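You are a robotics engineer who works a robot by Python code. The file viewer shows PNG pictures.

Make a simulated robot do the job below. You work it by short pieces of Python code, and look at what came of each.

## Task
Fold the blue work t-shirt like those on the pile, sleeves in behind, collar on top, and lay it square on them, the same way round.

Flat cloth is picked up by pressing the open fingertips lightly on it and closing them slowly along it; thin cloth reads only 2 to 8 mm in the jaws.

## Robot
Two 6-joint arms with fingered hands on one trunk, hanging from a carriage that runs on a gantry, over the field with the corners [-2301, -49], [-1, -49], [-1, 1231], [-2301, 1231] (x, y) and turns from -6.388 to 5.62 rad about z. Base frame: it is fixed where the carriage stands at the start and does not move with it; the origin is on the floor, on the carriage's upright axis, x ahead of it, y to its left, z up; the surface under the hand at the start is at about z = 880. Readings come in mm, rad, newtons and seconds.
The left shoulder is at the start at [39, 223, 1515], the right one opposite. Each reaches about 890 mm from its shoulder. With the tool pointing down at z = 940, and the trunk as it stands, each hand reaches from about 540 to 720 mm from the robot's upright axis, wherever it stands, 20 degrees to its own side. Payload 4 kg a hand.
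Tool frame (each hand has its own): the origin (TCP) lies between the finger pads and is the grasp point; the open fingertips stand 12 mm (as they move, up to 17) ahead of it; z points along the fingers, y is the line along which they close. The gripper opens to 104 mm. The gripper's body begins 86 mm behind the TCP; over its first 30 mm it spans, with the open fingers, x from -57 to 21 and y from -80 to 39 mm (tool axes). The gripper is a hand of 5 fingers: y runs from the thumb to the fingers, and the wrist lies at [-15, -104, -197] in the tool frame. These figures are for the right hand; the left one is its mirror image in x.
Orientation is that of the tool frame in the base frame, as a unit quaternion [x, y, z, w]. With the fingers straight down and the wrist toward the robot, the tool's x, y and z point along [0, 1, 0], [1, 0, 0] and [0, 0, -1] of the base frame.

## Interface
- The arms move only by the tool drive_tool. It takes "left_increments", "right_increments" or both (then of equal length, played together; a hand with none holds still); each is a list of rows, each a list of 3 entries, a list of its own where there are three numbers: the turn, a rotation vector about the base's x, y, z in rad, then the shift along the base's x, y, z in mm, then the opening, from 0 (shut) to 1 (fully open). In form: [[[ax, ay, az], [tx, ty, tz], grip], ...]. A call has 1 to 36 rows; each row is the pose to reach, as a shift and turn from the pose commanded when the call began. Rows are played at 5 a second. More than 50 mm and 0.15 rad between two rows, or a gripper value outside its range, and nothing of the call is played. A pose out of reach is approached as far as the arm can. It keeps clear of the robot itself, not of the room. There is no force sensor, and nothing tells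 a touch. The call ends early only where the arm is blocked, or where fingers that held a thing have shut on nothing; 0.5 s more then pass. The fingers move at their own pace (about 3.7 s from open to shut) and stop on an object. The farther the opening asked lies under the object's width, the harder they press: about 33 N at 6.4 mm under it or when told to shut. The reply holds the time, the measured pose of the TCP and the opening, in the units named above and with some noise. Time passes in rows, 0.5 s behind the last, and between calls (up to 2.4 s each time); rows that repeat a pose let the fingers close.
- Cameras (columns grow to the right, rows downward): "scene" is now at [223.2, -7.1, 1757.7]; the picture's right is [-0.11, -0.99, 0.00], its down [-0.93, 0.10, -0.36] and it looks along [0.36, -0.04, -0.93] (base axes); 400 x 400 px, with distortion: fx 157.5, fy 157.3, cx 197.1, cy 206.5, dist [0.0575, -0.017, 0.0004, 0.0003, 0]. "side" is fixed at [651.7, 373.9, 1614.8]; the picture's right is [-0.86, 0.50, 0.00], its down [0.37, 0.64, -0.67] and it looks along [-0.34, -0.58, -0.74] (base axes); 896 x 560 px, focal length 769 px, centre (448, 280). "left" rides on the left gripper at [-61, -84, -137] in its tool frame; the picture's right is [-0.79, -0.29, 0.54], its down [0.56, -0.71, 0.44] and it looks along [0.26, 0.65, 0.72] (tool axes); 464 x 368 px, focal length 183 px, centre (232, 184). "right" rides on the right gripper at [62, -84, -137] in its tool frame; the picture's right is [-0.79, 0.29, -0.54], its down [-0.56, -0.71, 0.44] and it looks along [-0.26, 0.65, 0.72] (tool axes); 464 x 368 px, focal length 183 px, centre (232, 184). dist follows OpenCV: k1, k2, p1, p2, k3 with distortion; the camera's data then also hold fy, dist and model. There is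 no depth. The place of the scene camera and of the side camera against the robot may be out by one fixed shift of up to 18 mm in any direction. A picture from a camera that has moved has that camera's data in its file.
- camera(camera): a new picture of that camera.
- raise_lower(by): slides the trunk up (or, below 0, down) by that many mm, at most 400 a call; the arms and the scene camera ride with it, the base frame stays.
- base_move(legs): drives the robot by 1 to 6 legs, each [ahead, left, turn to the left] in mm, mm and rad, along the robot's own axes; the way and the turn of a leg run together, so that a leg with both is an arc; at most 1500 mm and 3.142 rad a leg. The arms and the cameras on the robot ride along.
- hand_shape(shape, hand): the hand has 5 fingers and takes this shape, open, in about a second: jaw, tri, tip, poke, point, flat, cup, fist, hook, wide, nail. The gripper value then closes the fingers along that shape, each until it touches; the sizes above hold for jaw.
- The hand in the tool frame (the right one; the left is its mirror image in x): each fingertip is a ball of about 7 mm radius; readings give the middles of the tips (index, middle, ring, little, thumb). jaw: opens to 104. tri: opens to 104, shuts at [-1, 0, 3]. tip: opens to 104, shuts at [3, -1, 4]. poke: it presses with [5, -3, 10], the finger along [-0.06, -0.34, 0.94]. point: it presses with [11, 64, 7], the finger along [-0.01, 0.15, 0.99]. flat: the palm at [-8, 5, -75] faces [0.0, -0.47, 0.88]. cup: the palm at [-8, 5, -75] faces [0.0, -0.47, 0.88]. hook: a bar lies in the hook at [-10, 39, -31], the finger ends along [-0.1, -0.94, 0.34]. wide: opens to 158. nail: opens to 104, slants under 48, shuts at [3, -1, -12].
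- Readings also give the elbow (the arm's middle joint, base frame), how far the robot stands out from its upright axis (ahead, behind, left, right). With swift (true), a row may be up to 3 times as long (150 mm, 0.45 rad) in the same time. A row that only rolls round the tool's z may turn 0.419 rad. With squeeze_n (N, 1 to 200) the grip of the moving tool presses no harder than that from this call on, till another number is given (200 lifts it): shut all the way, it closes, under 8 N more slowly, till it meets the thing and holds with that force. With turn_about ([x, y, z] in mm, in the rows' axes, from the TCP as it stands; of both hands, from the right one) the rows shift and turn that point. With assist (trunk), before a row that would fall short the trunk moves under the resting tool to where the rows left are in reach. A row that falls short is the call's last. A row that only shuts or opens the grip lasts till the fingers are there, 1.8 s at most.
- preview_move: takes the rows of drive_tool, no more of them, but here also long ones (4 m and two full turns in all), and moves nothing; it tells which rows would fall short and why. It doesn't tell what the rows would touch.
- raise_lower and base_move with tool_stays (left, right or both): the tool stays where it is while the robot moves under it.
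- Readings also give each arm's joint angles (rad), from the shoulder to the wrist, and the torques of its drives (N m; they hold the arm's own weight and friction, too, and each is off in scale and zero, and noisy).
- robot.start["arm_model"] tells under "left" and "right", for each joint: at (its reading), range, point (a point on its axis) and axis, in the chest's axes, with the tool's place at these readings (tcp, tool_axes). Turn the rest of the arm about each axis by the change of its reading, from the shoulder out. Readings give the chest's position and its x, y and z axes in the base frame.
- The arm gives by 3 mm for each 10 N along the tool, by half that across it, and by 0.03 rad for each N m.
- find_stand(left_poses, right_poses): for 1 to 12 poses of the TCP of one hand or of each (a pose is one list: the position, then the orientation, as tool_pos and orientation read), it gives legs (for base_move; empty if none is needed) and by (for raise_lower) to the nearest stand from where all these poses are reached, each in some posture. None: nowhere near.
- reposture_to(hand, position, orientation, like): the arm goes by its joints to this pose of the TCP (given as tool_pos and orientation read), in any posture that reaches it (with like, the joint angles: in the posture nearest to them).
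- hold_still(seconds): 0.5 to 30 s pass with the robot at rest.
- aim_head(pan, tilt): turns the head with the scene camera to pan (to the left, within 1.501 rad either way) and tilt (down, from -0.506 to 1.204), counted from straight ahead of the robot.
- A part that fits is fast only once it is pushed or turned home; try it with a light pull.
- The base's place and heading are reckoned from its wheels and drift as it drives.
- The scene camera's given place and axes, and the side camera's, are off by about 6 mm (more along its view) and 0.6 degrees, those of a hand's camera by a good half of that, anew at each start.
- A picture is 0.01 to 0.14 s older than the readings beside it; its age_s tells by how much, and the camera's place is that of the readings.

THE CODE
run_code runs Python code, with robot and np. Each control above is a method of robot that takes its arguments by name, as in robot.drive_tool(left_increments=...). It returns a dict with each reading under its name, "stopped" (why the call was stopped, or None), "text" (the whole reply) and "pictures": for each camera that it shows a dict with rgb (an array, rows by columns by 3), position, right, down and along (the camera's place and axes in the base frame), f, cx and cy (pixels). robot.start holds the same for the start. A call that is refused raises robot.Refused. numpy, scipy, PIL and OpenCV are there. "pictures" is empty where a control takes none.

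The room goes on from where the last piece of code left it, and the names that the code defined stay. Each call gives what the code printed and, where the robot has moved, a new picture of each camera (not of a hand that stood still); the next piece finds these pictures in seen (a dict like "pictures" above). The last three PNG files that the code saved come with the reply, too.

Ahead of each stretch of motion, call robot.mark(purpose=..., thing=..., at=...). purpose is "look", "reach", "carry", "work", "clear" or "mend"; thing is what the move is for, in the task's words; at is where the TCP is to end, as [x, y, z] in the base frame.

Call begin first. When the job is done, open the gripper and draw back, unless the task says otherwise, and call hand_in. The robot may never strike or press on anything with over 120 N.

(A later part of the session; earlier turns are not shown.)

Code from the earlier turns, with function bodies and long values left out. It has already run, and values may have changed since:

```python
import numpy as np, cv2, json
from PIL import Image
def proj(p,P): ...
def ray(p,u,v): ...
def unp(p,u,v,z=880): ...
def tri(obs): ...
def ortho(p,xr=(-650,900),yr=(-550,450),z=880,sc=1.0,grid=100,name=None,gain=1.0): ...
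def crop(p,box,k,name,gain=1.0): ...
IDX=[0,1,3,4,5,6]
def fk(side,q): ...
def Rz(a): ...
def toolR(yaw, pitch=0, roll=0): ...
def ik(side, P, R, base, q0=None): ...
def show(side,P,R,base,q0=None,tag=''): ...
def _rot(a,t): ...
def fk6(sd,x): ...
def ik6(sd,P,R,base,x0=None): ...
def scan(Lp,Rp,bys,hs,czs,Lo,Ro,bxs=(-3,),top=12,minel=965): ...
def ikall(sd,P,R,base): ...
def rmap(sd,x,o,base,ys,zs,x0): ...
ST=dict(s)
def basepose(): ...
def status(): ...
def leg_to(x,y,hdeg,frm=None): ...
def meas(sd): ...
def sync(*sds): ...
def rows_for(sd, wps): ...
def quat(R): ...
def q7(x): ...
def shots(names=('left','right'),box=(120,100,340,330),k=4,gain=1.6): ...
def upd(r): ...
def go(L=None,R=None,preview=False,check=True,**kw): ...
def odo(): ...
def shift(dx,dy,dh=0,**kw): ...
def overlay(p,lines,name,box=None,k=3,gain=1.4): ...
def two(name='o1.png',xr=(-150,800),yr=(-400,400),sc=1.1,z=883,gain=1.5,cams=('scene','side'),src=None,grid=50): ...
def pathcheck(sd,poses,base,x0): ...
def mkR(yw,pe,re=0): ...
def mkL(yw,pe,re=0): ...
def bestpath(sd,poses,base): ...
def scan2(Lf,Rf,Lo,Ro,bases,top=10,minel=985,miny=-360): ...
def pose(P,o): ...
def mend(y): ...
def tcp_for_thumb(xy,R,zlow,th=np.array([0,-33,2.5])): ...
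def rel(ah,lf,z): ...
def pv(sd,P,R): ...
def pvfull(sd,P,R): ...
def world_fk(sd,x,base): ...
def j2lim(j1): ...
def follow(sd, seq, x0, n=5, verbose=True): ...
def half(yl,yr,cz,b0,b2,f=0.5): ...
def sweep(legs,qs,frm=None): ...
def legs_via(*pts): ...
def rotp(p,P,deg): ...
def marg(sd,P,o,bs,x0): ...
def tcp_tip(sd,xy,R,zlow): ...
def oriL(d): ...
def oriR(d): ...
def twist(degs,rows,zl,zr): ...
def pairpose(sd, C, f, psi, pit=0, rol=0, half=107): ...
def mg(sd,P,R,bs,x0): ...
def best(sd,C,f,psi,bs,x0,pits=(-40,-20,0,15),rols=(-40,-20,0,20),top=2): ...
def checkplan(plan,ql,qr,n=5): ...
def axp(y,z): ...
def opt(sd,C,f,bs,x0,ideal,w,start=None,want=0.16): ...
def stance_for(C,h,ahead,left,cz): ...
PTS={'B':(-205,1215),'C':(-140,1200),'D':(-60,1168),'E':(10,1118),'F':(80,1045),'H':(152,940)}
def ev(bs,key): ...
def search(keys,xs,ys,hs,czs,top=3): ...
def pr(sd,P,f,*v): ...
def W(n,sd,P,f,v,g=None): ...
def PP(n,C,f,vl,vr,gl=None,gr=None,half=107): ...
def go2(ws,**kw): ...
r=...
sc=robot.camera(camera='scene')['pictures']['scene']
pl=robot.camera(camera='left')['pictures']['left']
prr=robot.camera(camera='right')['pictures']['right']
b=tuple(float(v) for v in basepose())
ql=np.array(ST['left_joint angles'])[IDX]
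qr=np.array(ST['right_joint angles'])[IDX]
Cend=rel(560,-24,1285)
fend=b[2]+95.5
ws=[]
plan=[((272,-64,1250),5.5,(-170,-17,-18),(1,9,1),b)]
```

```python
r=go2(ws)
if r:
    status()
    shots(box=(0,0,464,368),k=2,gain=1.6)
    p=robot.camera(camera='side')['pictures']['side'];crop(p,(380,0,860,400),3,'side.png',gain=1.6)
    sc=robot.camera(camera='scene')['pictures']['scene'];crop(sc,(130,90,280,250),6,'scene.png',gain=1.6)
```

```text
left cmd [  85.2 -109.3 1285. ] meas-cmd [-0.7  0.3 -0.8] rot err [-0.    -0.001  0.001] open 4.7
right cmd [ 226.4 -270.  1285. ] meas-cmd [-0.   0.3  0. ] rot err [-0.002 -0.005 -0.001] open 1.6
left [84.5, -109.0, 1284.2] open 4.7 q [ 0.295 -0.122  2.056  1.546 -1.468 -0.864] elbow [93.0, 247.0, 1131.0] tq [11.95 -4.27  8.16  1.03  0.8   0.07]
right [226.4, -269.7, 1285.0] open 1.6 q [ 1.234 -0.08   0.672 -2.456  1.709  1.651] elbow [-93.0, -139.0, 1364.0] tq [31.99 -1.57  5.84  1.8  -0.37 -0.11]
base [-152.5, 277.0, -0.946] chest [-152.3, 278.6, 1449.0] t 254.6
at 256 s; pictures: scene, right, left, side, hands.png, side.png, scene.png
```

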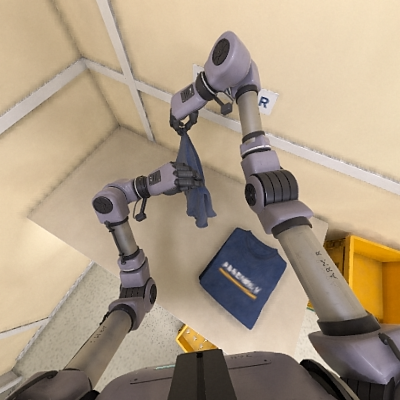

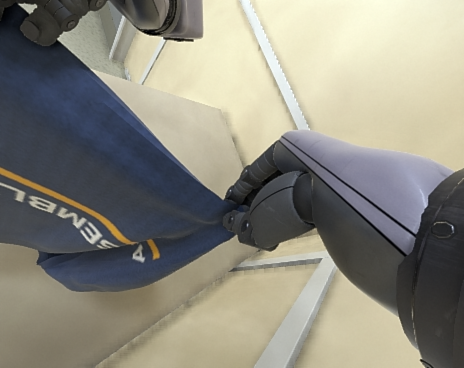

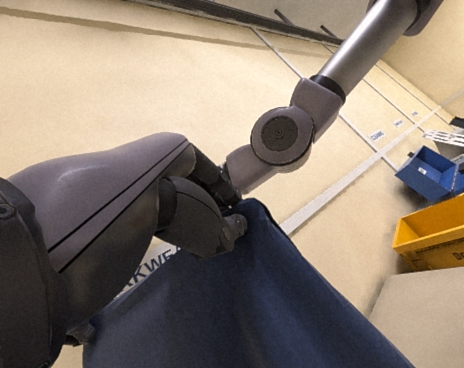

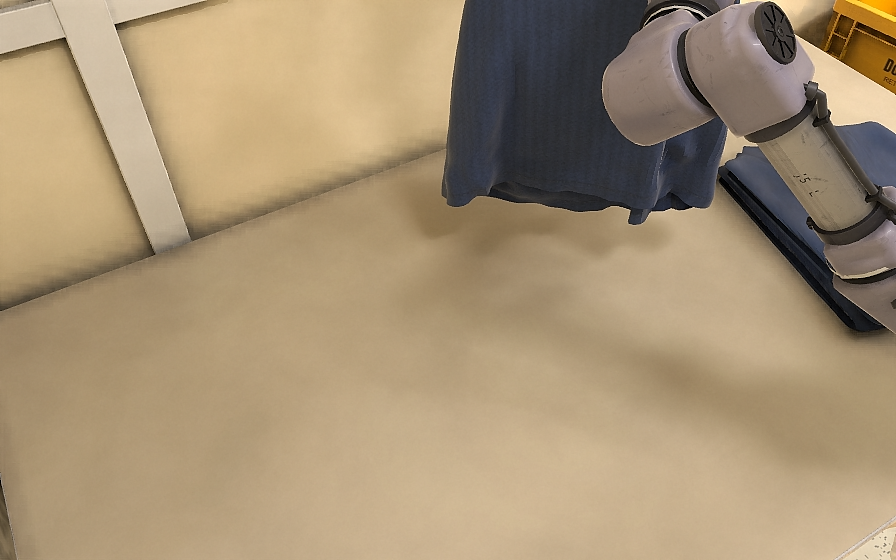

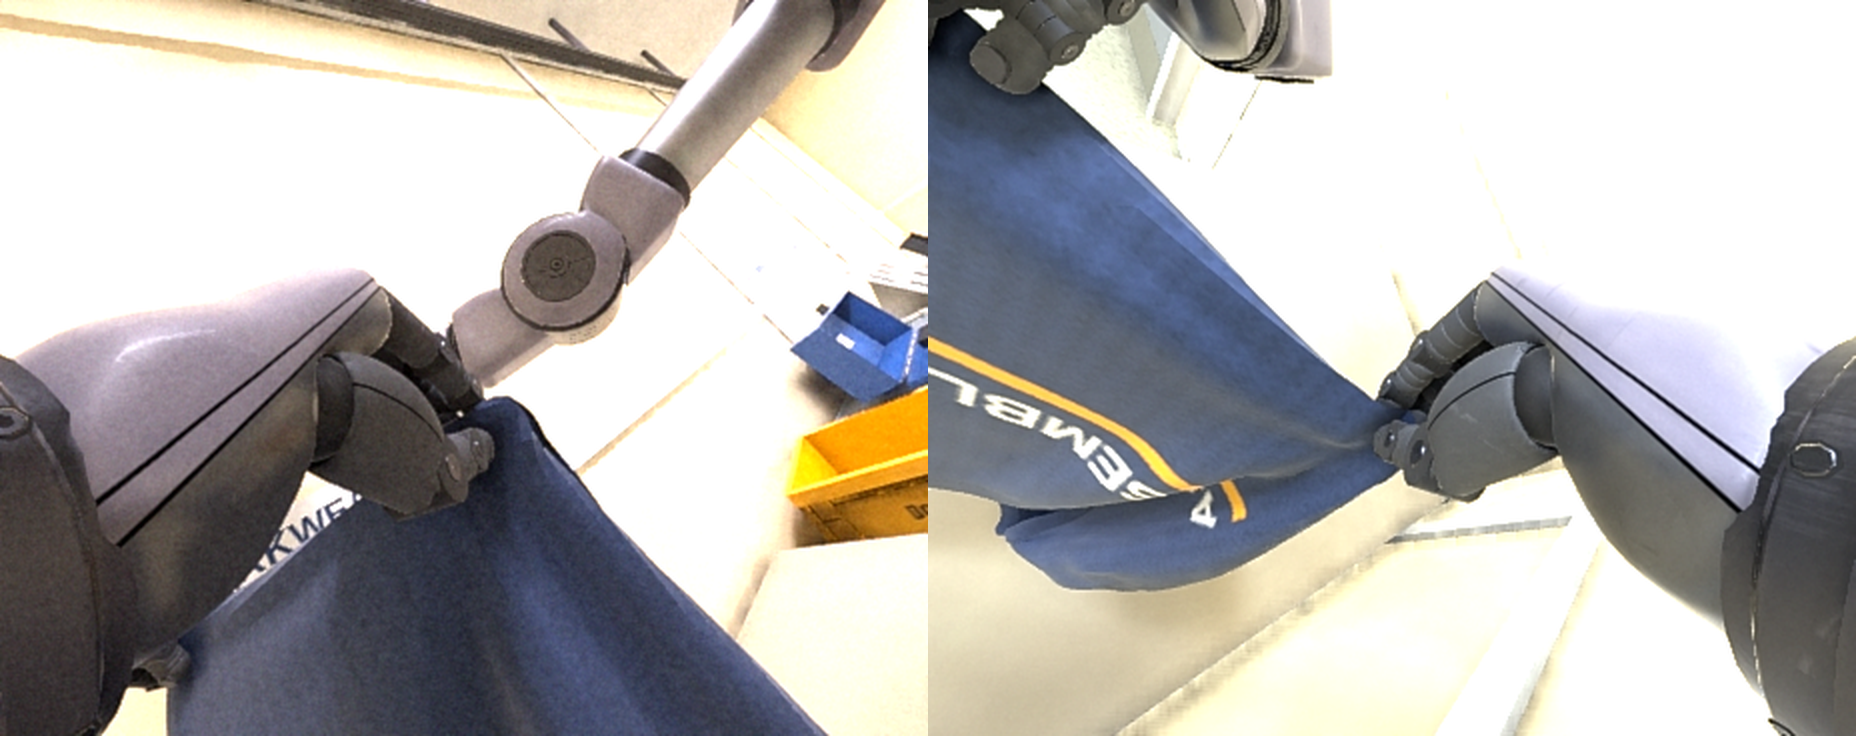

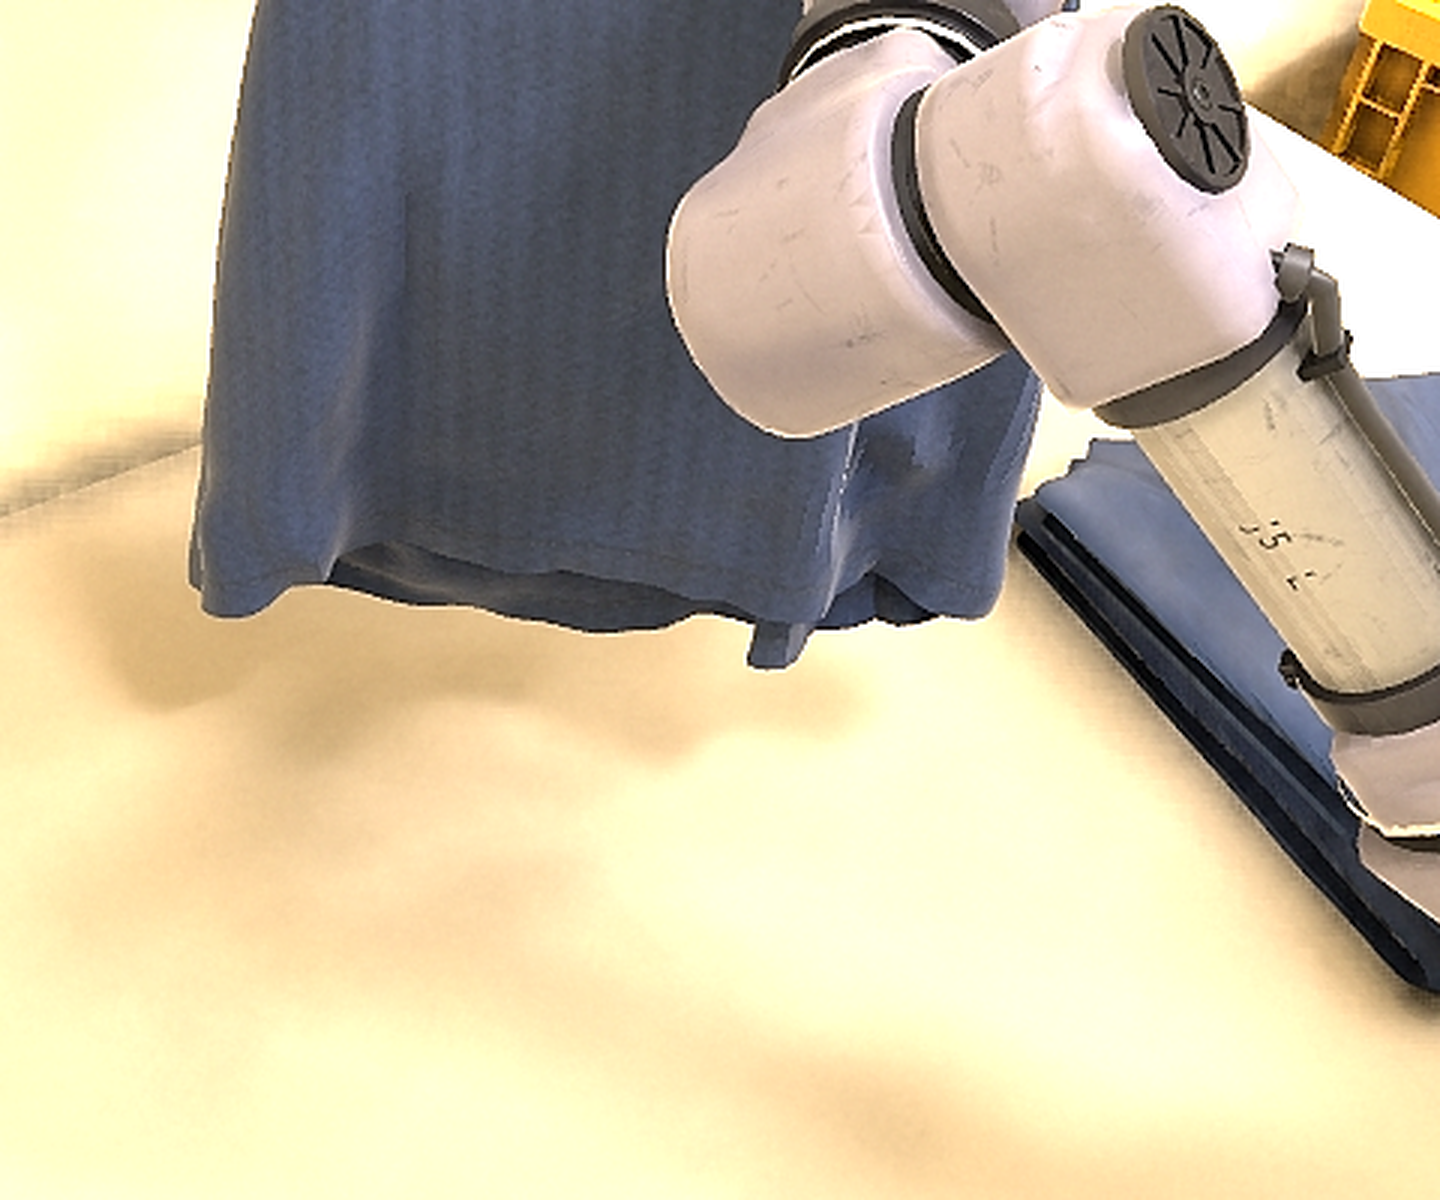

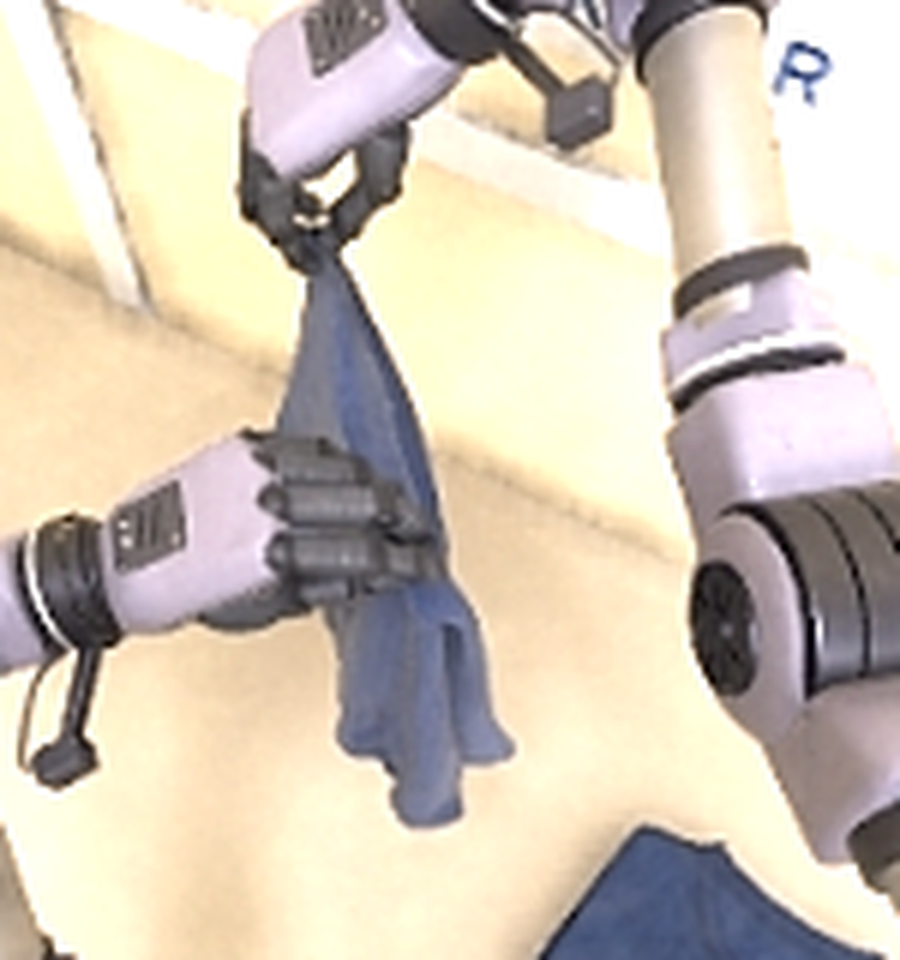

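```python
src={k:robot.camera(camera=k)['pictures'][k] for k in ('scene','side','left','right')}
def vplane(p,C,f,off=0,sr=(-200,200),zr=(860,1330),sc=1.8,gain=1.7):
    a=np.radians(f);u=np.array([np.cos(a),np.sin(a)]);l=np.array([-u[1],u[0]])
    S,Z=np.meshgrid(np.arange(sr[0],sr[1],1/sc),np.arange(zr[1],zr[0],-1/sc))
    P=np.stack([C[0]+off*u[0]+S*l[0],C[1]+off*u[1]+S*l[1],Z],-1)
    uv=np.nan_to_num(proj(p,P),nan=-10).astype(np.float32)
    im=np.clip(cv2.remap(p['rgb'],uv[...,0]-.5,uv[...,1]-.5,cv2.INTER_CUBIC).astype(float)*gain,0,255).astype(np.uint8).copy()
    for z in range(900,zr[1],50):
        r_=int((zr[1]-z)*sc);cv2.line(im,(0,r_),(im.shape[1],r_),(0,200,0),1);cv2.putText(im,str(z),(2,r_-2),0,.45,(255,0,0),1)
    for s in range(sr[0],sr[1],50):
        c=int((s-sr[0])*sc);cv2.line(im,(c,0),(c,im.shape[0]),(0,200,0),1);cv2.putText(im,str(s),(c+2,12),0,.45,(255,0,0),1)
    return im
Image.fromarray(np.hstack([vplane(src['side'],Cend,fend,10),vplane(src['right'],Cend,fend,-40)])).save('o1.png')
print('left hem corner',tri([(src['side'],380+975/3,612/3),(src['scene'],130+425/6,90+825/6)]))
print('hem flute',tri([(src['side'],380+785/3,622/3),(src['scene'],130+348/6,90+752/6)]))
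ortho(src['scene'],xr=(-450,0),yr=(-260,260),z=910,sc=1.8,grid=50,gain=1.4,name='o2.png')
```

```text
left hem corner (array([ 41.1, -64.2, 989.8]), [0.3, 0.3])
hem flute (array([ 120.4,  -85.6, 1001.5]), [2.7, 2.7])
at 257 s; pictures: o1.png, o2.png
```

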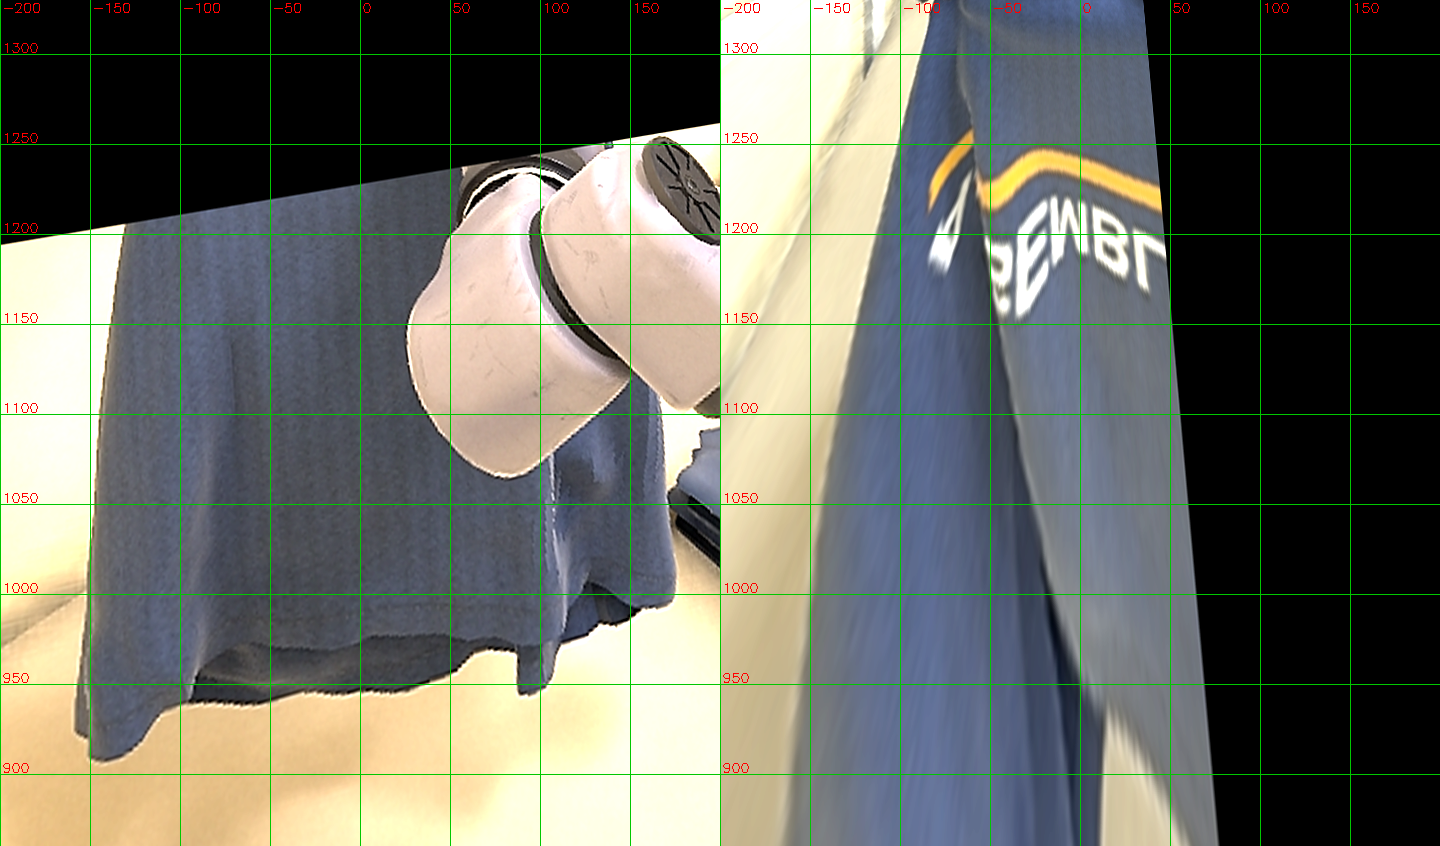

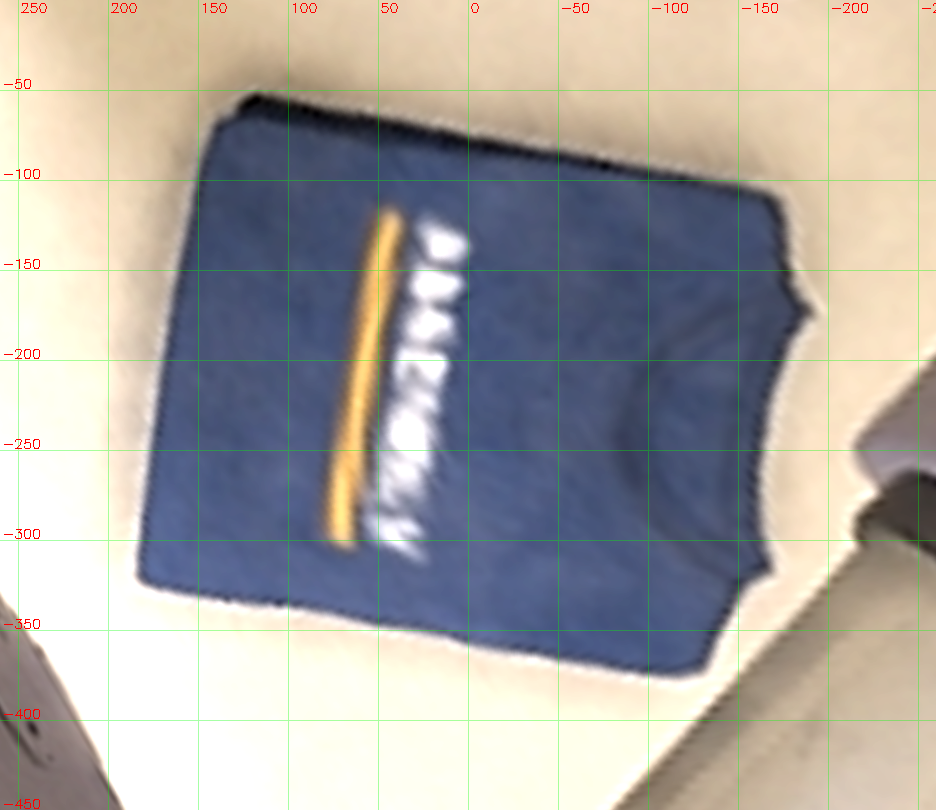

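```python
ql=np.array(ST['left_joint angles'])[IDX];qr=np.array(ST['right_joint angles'])[IDX]
legs=legs_via((-785,-44,-16));sw=sweep(legs,{'left':ql,'right':qr});print(legs,sw)
x,y,h,cz=odo();h=np.radians(h);a,l,t=legs[0];mn=999
for i in range(40):
    hm=h+t/80;x+=(a*np.cos(hm)-l*np.sin(hm))/40;y+=(a*np.sin(hm)+l*np.cos(hm))/40;h+=t/40;mn=min(mn,y)
print('min base y',mn)
for yy in (-205,-225,-245):
    PTS['B']=(yy,1205);print(yy,ev((-785,-44,-16,1449),'B'))
print(ev((-785,-44,-16,1449),'D'))
```

```text
[[-339.14020992613257, -638.0757039714362, 0.6667473196809073]] [(-785, -44, np.float64(-16.0), 'miny', -418, 'maxx', 315)]
min base y -44.00371620689326
-205 (0.9, [-182, -51, 2], 0.13, [-1, 1, -5], 0.14)
-225 (1.8, [-184, -63, -1], 0.13, [-1, -3, -5], 0.14)
-245 (3.9, [-187, -78, -7], 0.12, [-2, -9, -5], 0.17)
(1.4, [-180, -25, 0], 0.31, [-5, 17, -13], 0.12)
at 257 s; pictures: none, as the robot has not moved
```

```python
legs=legs_via((-783,-42,-14));sw=sweep(legs,{'left':ql,'right':qr});print(sw)
assert sw[0][4]>-400
r=upd(robot.base_move(legs=legs));sync();status();print(r['stopped'])
src={k:robot.camera(camera=k)['pictures'][k] for k in ('scene','side','left','right')}
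crop(src['scene'],(100,80,320,300),5,'scene.png',gain=1.4)
crop(src['side'],(560,0,896,340),3,'side.png',gain=1.6)
shots(box=(0,0,464,368),k=2,gain=1.6)
```

```text
[(-783, -42, np.float64(-14.0), 'miny', -402, 'maxx', 315)]
Traceback (most recent call last):
  File "code115", line 2, in <module>
    assert sw[0][4]>-400
           ^^^^^^^^^^^^^
AssertionError
at 257 s; pictures: none, as the robot has not moved
```

```python
r=upd(robot.base_move(legs=legs));sync();status();print(r['stopped'])
src={k:robot.camera(camera=k)['pictures'][k] for k in ('scene','side','left','right')}
crop(src['scene'],(100,80,320,300),5,'scene.png',gain=1.4)
crop(src['side'],(560,0,896,340),3,'side.png',gain=1.6)
shots(box=(0,0,464,368),k=2,gain=1.6)
```

```text
left [-341.5, -174.0, 1284.8] open 4.3 q [ 0.297 -0.122  2.058  1.546 -1.468 -0.86 ] elbow [-566.0, 102.0, 1131.0] tq [12.02 -4.59  7.84  1.1   0.82  0.06]
right [-129.1, -203.9, 1284.7] open 1.6 q [ 1.234 -0.08   0.672 -2.456  1.709  1.651] elbow [-457.0, -313.0, 1364.0] tq [32.68 -1.2   5.47  1.89 -0.41 -0.05]
base [-774.1, -31.6, -0.238] chest [-773.2, -33.4, 1449.1] t 261.5
None
at 263 s; pictures: scene, right, left, side, scene.png, side.png, hands.png
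```

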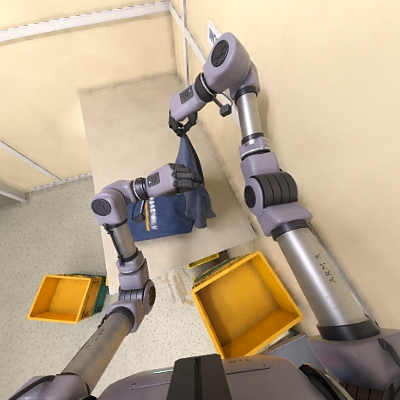

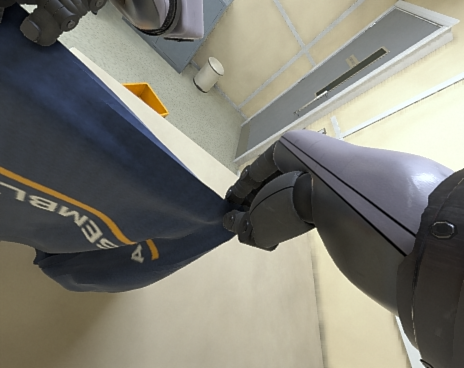

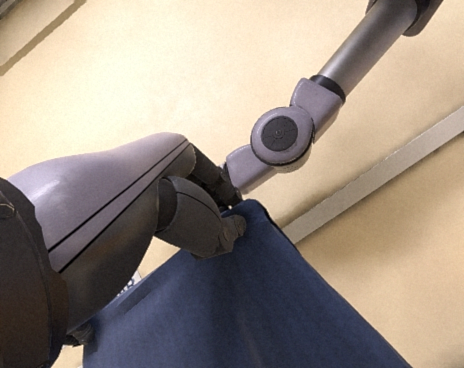

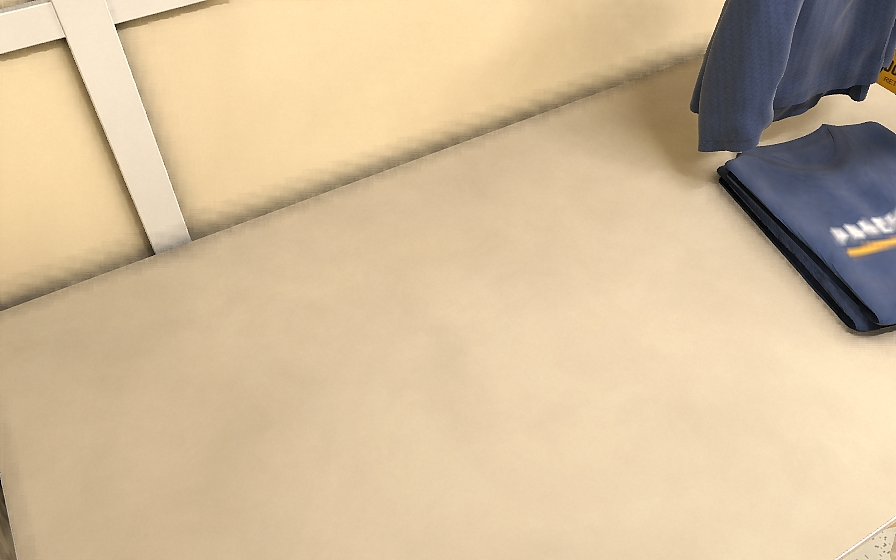

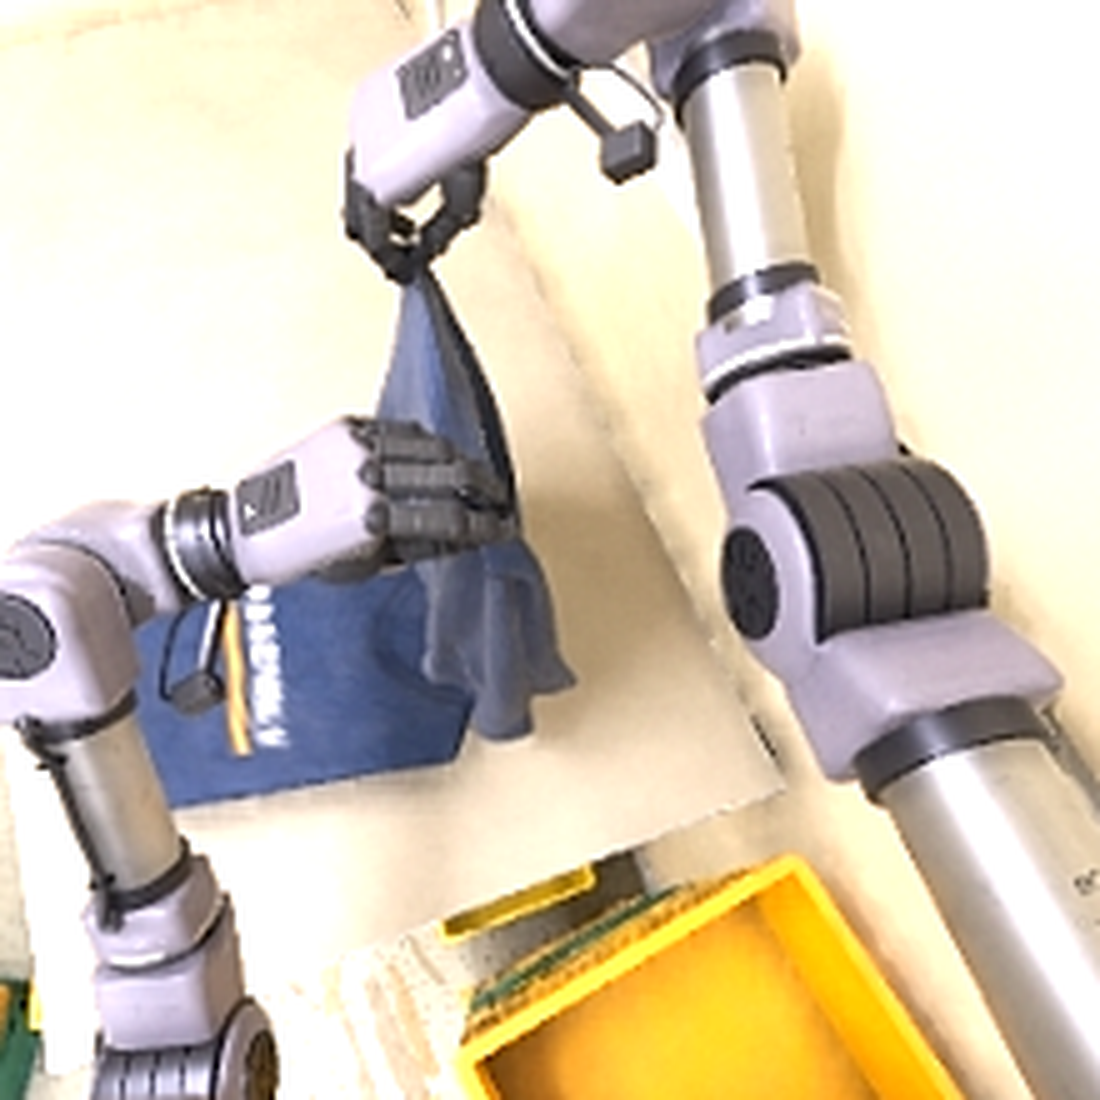

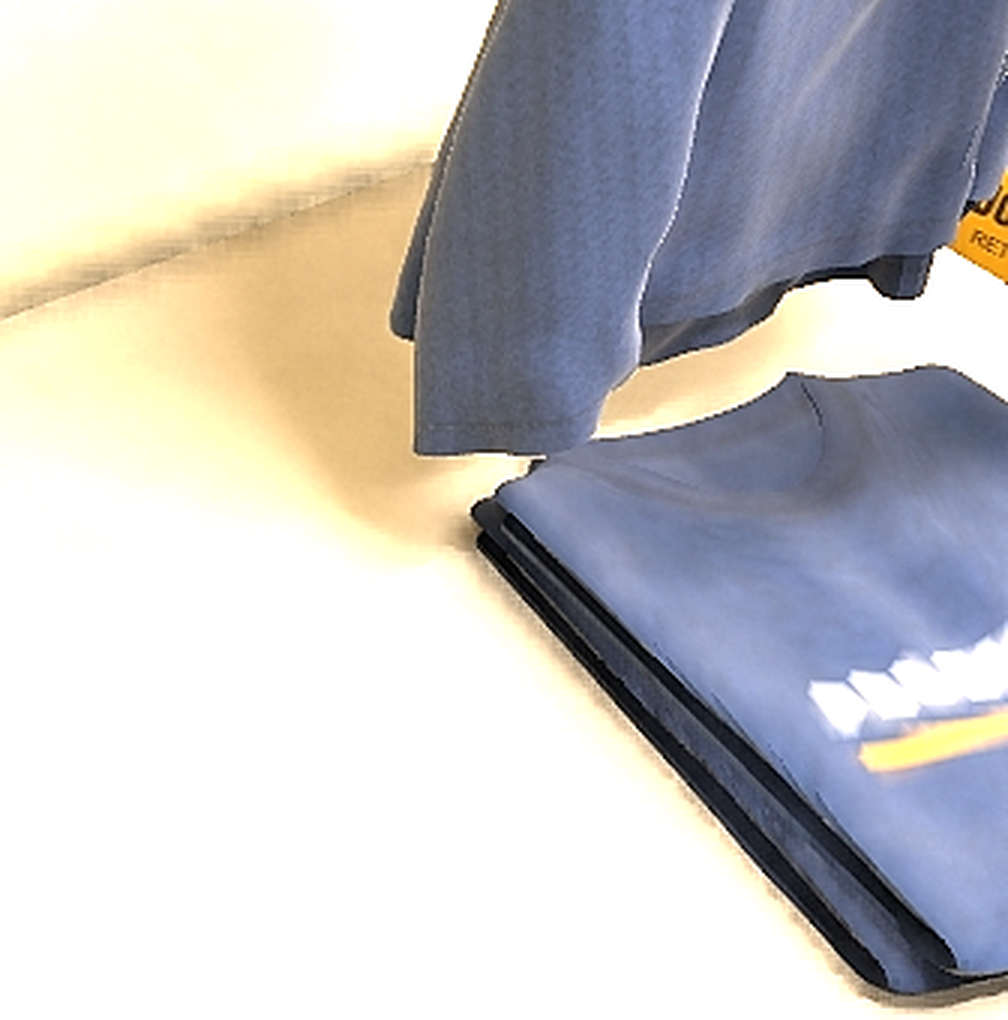

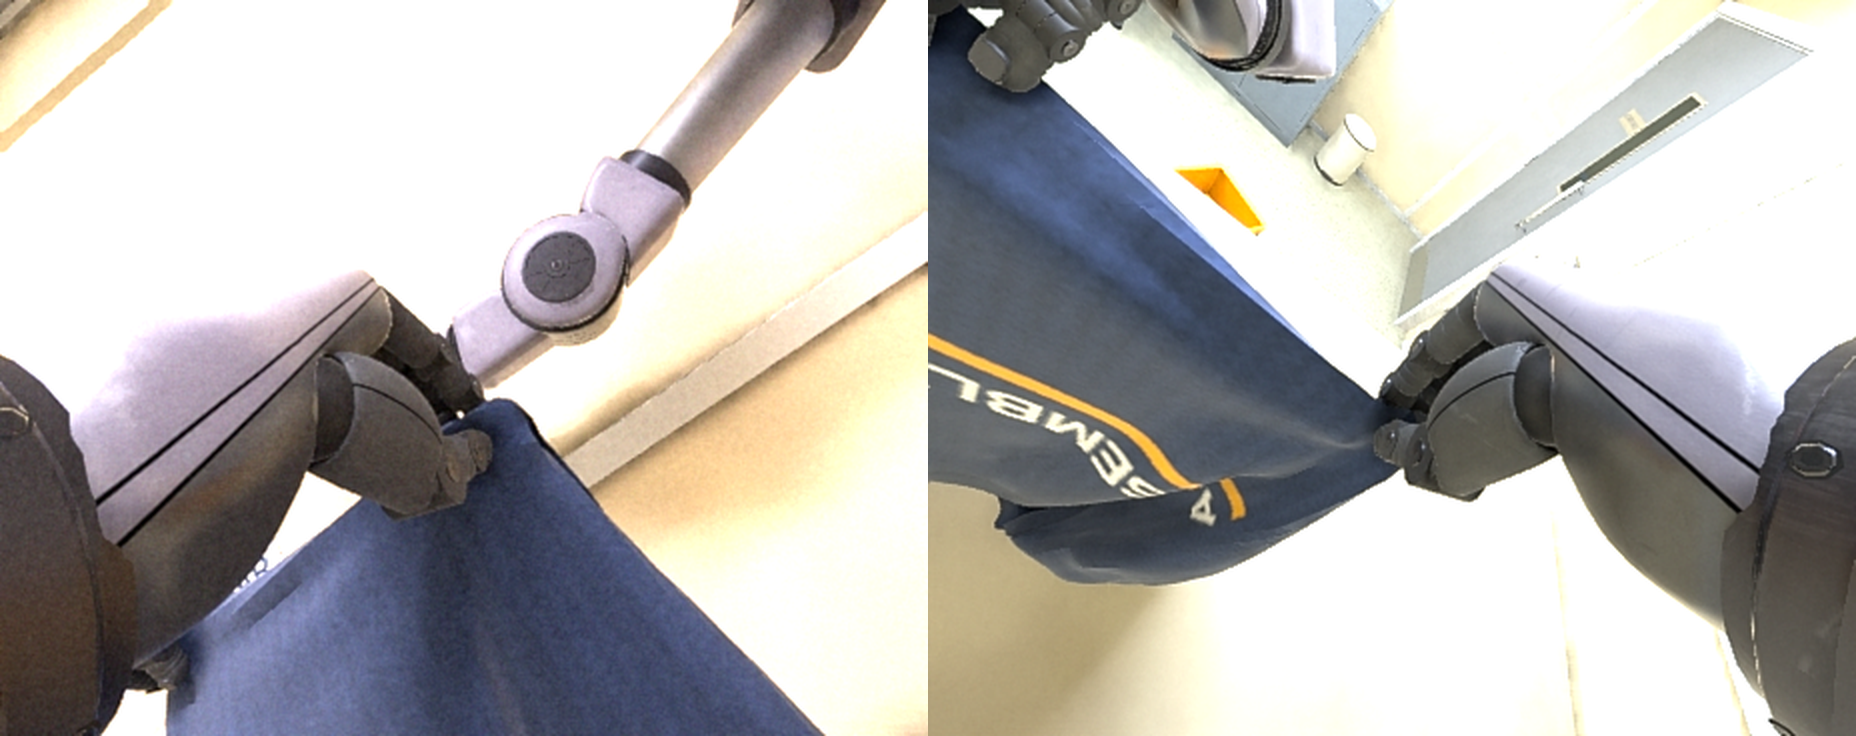

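```python
ortho(src['scene'],xr=(-450,0),yr=(-260,260),z=910,sc=1.8,grid=50,gain=1.4,name='o2.png')
Cn=(meas('left')[0]+meas('right')[0])/2;d=meas('left')[0]-meas('right')[0];fn=np.degrees(np.arctan2(d[1],d[0]))-90;print(Cn,fn)
for px in ((415,452),(580,450),(395,335),(640,365),(905,297),(990,200)):
    u,v=560+px[0]/3,px[1]/3
    print(px,[unp(src['side'],u,v,z).round().tolist() for z in (940,965,990)])
print('pile by side cam',[unp(src['side'],560+a/3,b_/3,910).round().tolist() for a,b_ in ((497,492),(790,373),(945,367),(955,968))])
```

```text
[-235.3  -188.95 1284.75] 81.98700496380758
(415, 452) [[-76.0, -186.0, 940.0], [-49.0, -165.0, 965.0], [-22.0, -144.0, 990.0]]
(580, 450) [[-143.0, -148.0, 940.0], [-113.0, -129.0, 965.0], [-84.0, -110.0, 990.0]]
(395, 335) [[-130.0, -259.0, 940.0], [-101.0, -236.0, 965.0], [-72.0, -212.0, 990.0]]
(640, 365) [[-216.0, -182.0, 940.0], [-183.0, -161.0, 965.0], [-151.0, -140.0, 990.0]]
(905, 297) [[-372.0, -156.0, 940.0], [-334.0, -136.0, 965.0], [-296.0, -116.0, 990.0]]
(990, 200) [[-481.0, -193.0, 940.0], [-439.0, -172.0, 965.0], [-397.0, -151.0, 990.0]]
pile by side cam [[-121.0, -168.0, 910.0], [-314.0, -164.0, 910.0], [-386.0, -128.0, 910.0], [-70.0, 137.0, 910.0]]
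at 263 s; pictures: o2.png
```

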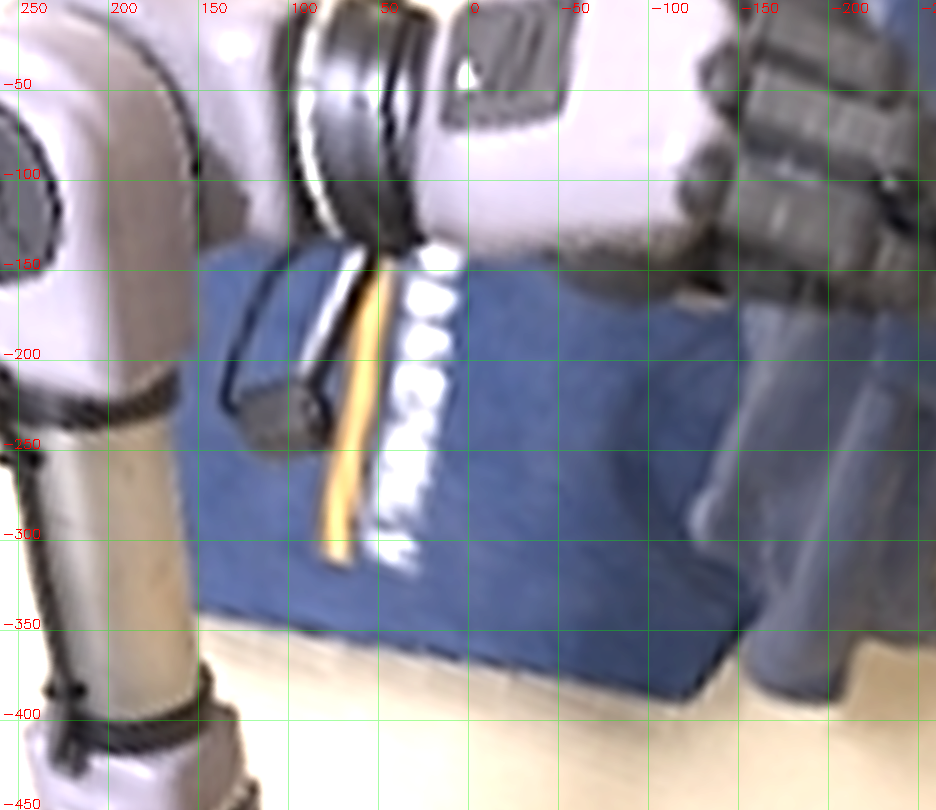

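```python
def axp(y,z): return (-199+(y-162)*0.149,y,z)
def mkpath(pts,idealL,idealR,f=81.7,want=0.12,half=107):
    b=tuple(float(v) for v in basepose());xl=np.array(ST['left_joint angles'])[IDX];xr=np.array(ST['right_joint angles'])[IDX];ws=[]
    for i,(n,y,z) in enumerate(pts):
        C=axp(y,z);ff=f[i] if hasattr(f,'__len__') else f
        l=opt('left',C,ff,b,xl,idealL[i],(12,20,12),want=want);r_=opt('right',C,ff,b,xr,idealR[i],(12,15,12),want=want);xl,xr=l[3],r_[3]
        print(n,y,z,l[:3],r_[:3]);ws.append(PP(n,C,ff,l[0],r_[0],half=half))
    return ws
pts=[(4,-212,1262),(7,-216,1238),(10,-198,1214),(13,-162,1195),(17,-112,1178)]
ws=mkpath(pts,[(-182,-65,-3),(-182,-65,-3),(-182,-58,-3),(-180,-50,-3),(-180,-40,-3)],[(0,0,-6)]*5)
go2(ws,preview=True)
```

```text
4 -212 1262 ([-190, -85, -10], 2.4, 0.1) ([0, 0, -6], 0.0, 0.22)
7 -216 1238 ([-190, -85, -10], 2.7, 0.1) ([0, 0, -6], 0.0, 0.24)
10 -198 1214 ([-184, -67, -4], 0.2, 0.12) ([0, 0, -6], 0.0, 0.29)
13 -162 1195 ([-180, -50, -3], 0.0, 0.19) ([0, 0, -6], 0.0, 0.27)
17 -112 1178 ([-180, -40, -3], 0.0, 0.37) ([0, 0, -6], 0.0, 0.19)
PREVIEW: ['every row is in reach']
at 263 s; pictures: scene, side
```

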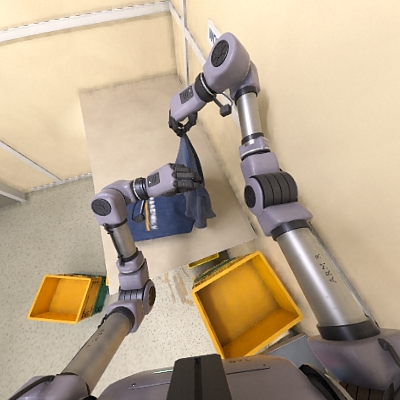

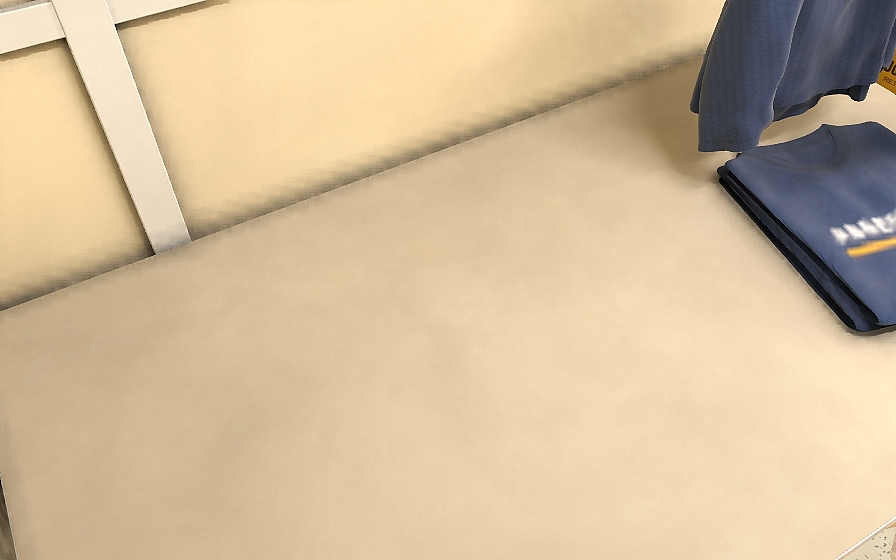

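```python
robot.mark(purpose='carry',thing='folded t-shirt: lay it on the pile',at=[-303,168,940])
ws=mkpath([(4,-206,1262),(8,-210,1228)],[(-182,-63,-3)]*2,[(0,0,-4)]*2,f=[77,75])
r=go2(ws)
if r:
    status()
    src={k:robot.camera(camera=k)['pictures'][k] for k in ('scene','side','right')}
    crop(src['scene'],(130,130,280,280),7,'scene.png',gain=1.4)
    crop(src['side'],(620,0,896,260),4,'side.png',gain=1.6)
```

```text
4 -206 1262 ([-182, -67, -3], 0.1, 0.12) ([0, 0, -4], 0.0, 0.23)
8 -210 1228 ([-182, -64, -3], 0.0, 0.13) ([0, -2, -4], 0.0, 0.26)
left cmd [-357.8 -182.3 1228. ] meas-cmd [-0.2  0.2  0.3] rot err [ 0.002 -0.002  0.001] open 4.3
right cmd [-151.1 -237.7 1228. ] meas-cmd [-0.5 -0.6  0.4] rot err [0.002 0.002 0.002] open 1.4
left [-358.0, -182.1, 1228.3] open 4.3 q [ 0.253 -0.127  1.913  1.635 -1.552 -1.058] elbow [-580.0, 103.0, 1126.0] tq [11.96 -5.27  8.14  1.15  0.53  0.03]
right [-151.6, -238.3, 1228.4] open 1.4 q [ 1.121 -0.04   0.768 -2.539  1.749  1.758] elbow [-471.0, -323.0, 1327.0] tq [32.61 -1.28  5.43  1.87 -0.21 -0.11]
base [-774.4, -31.8, -0.238] chest [-773.4, -33.7, 1449.1] t 264.8
at 265 s; pictures: scene, right, left, side, scene.png, side.png
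```

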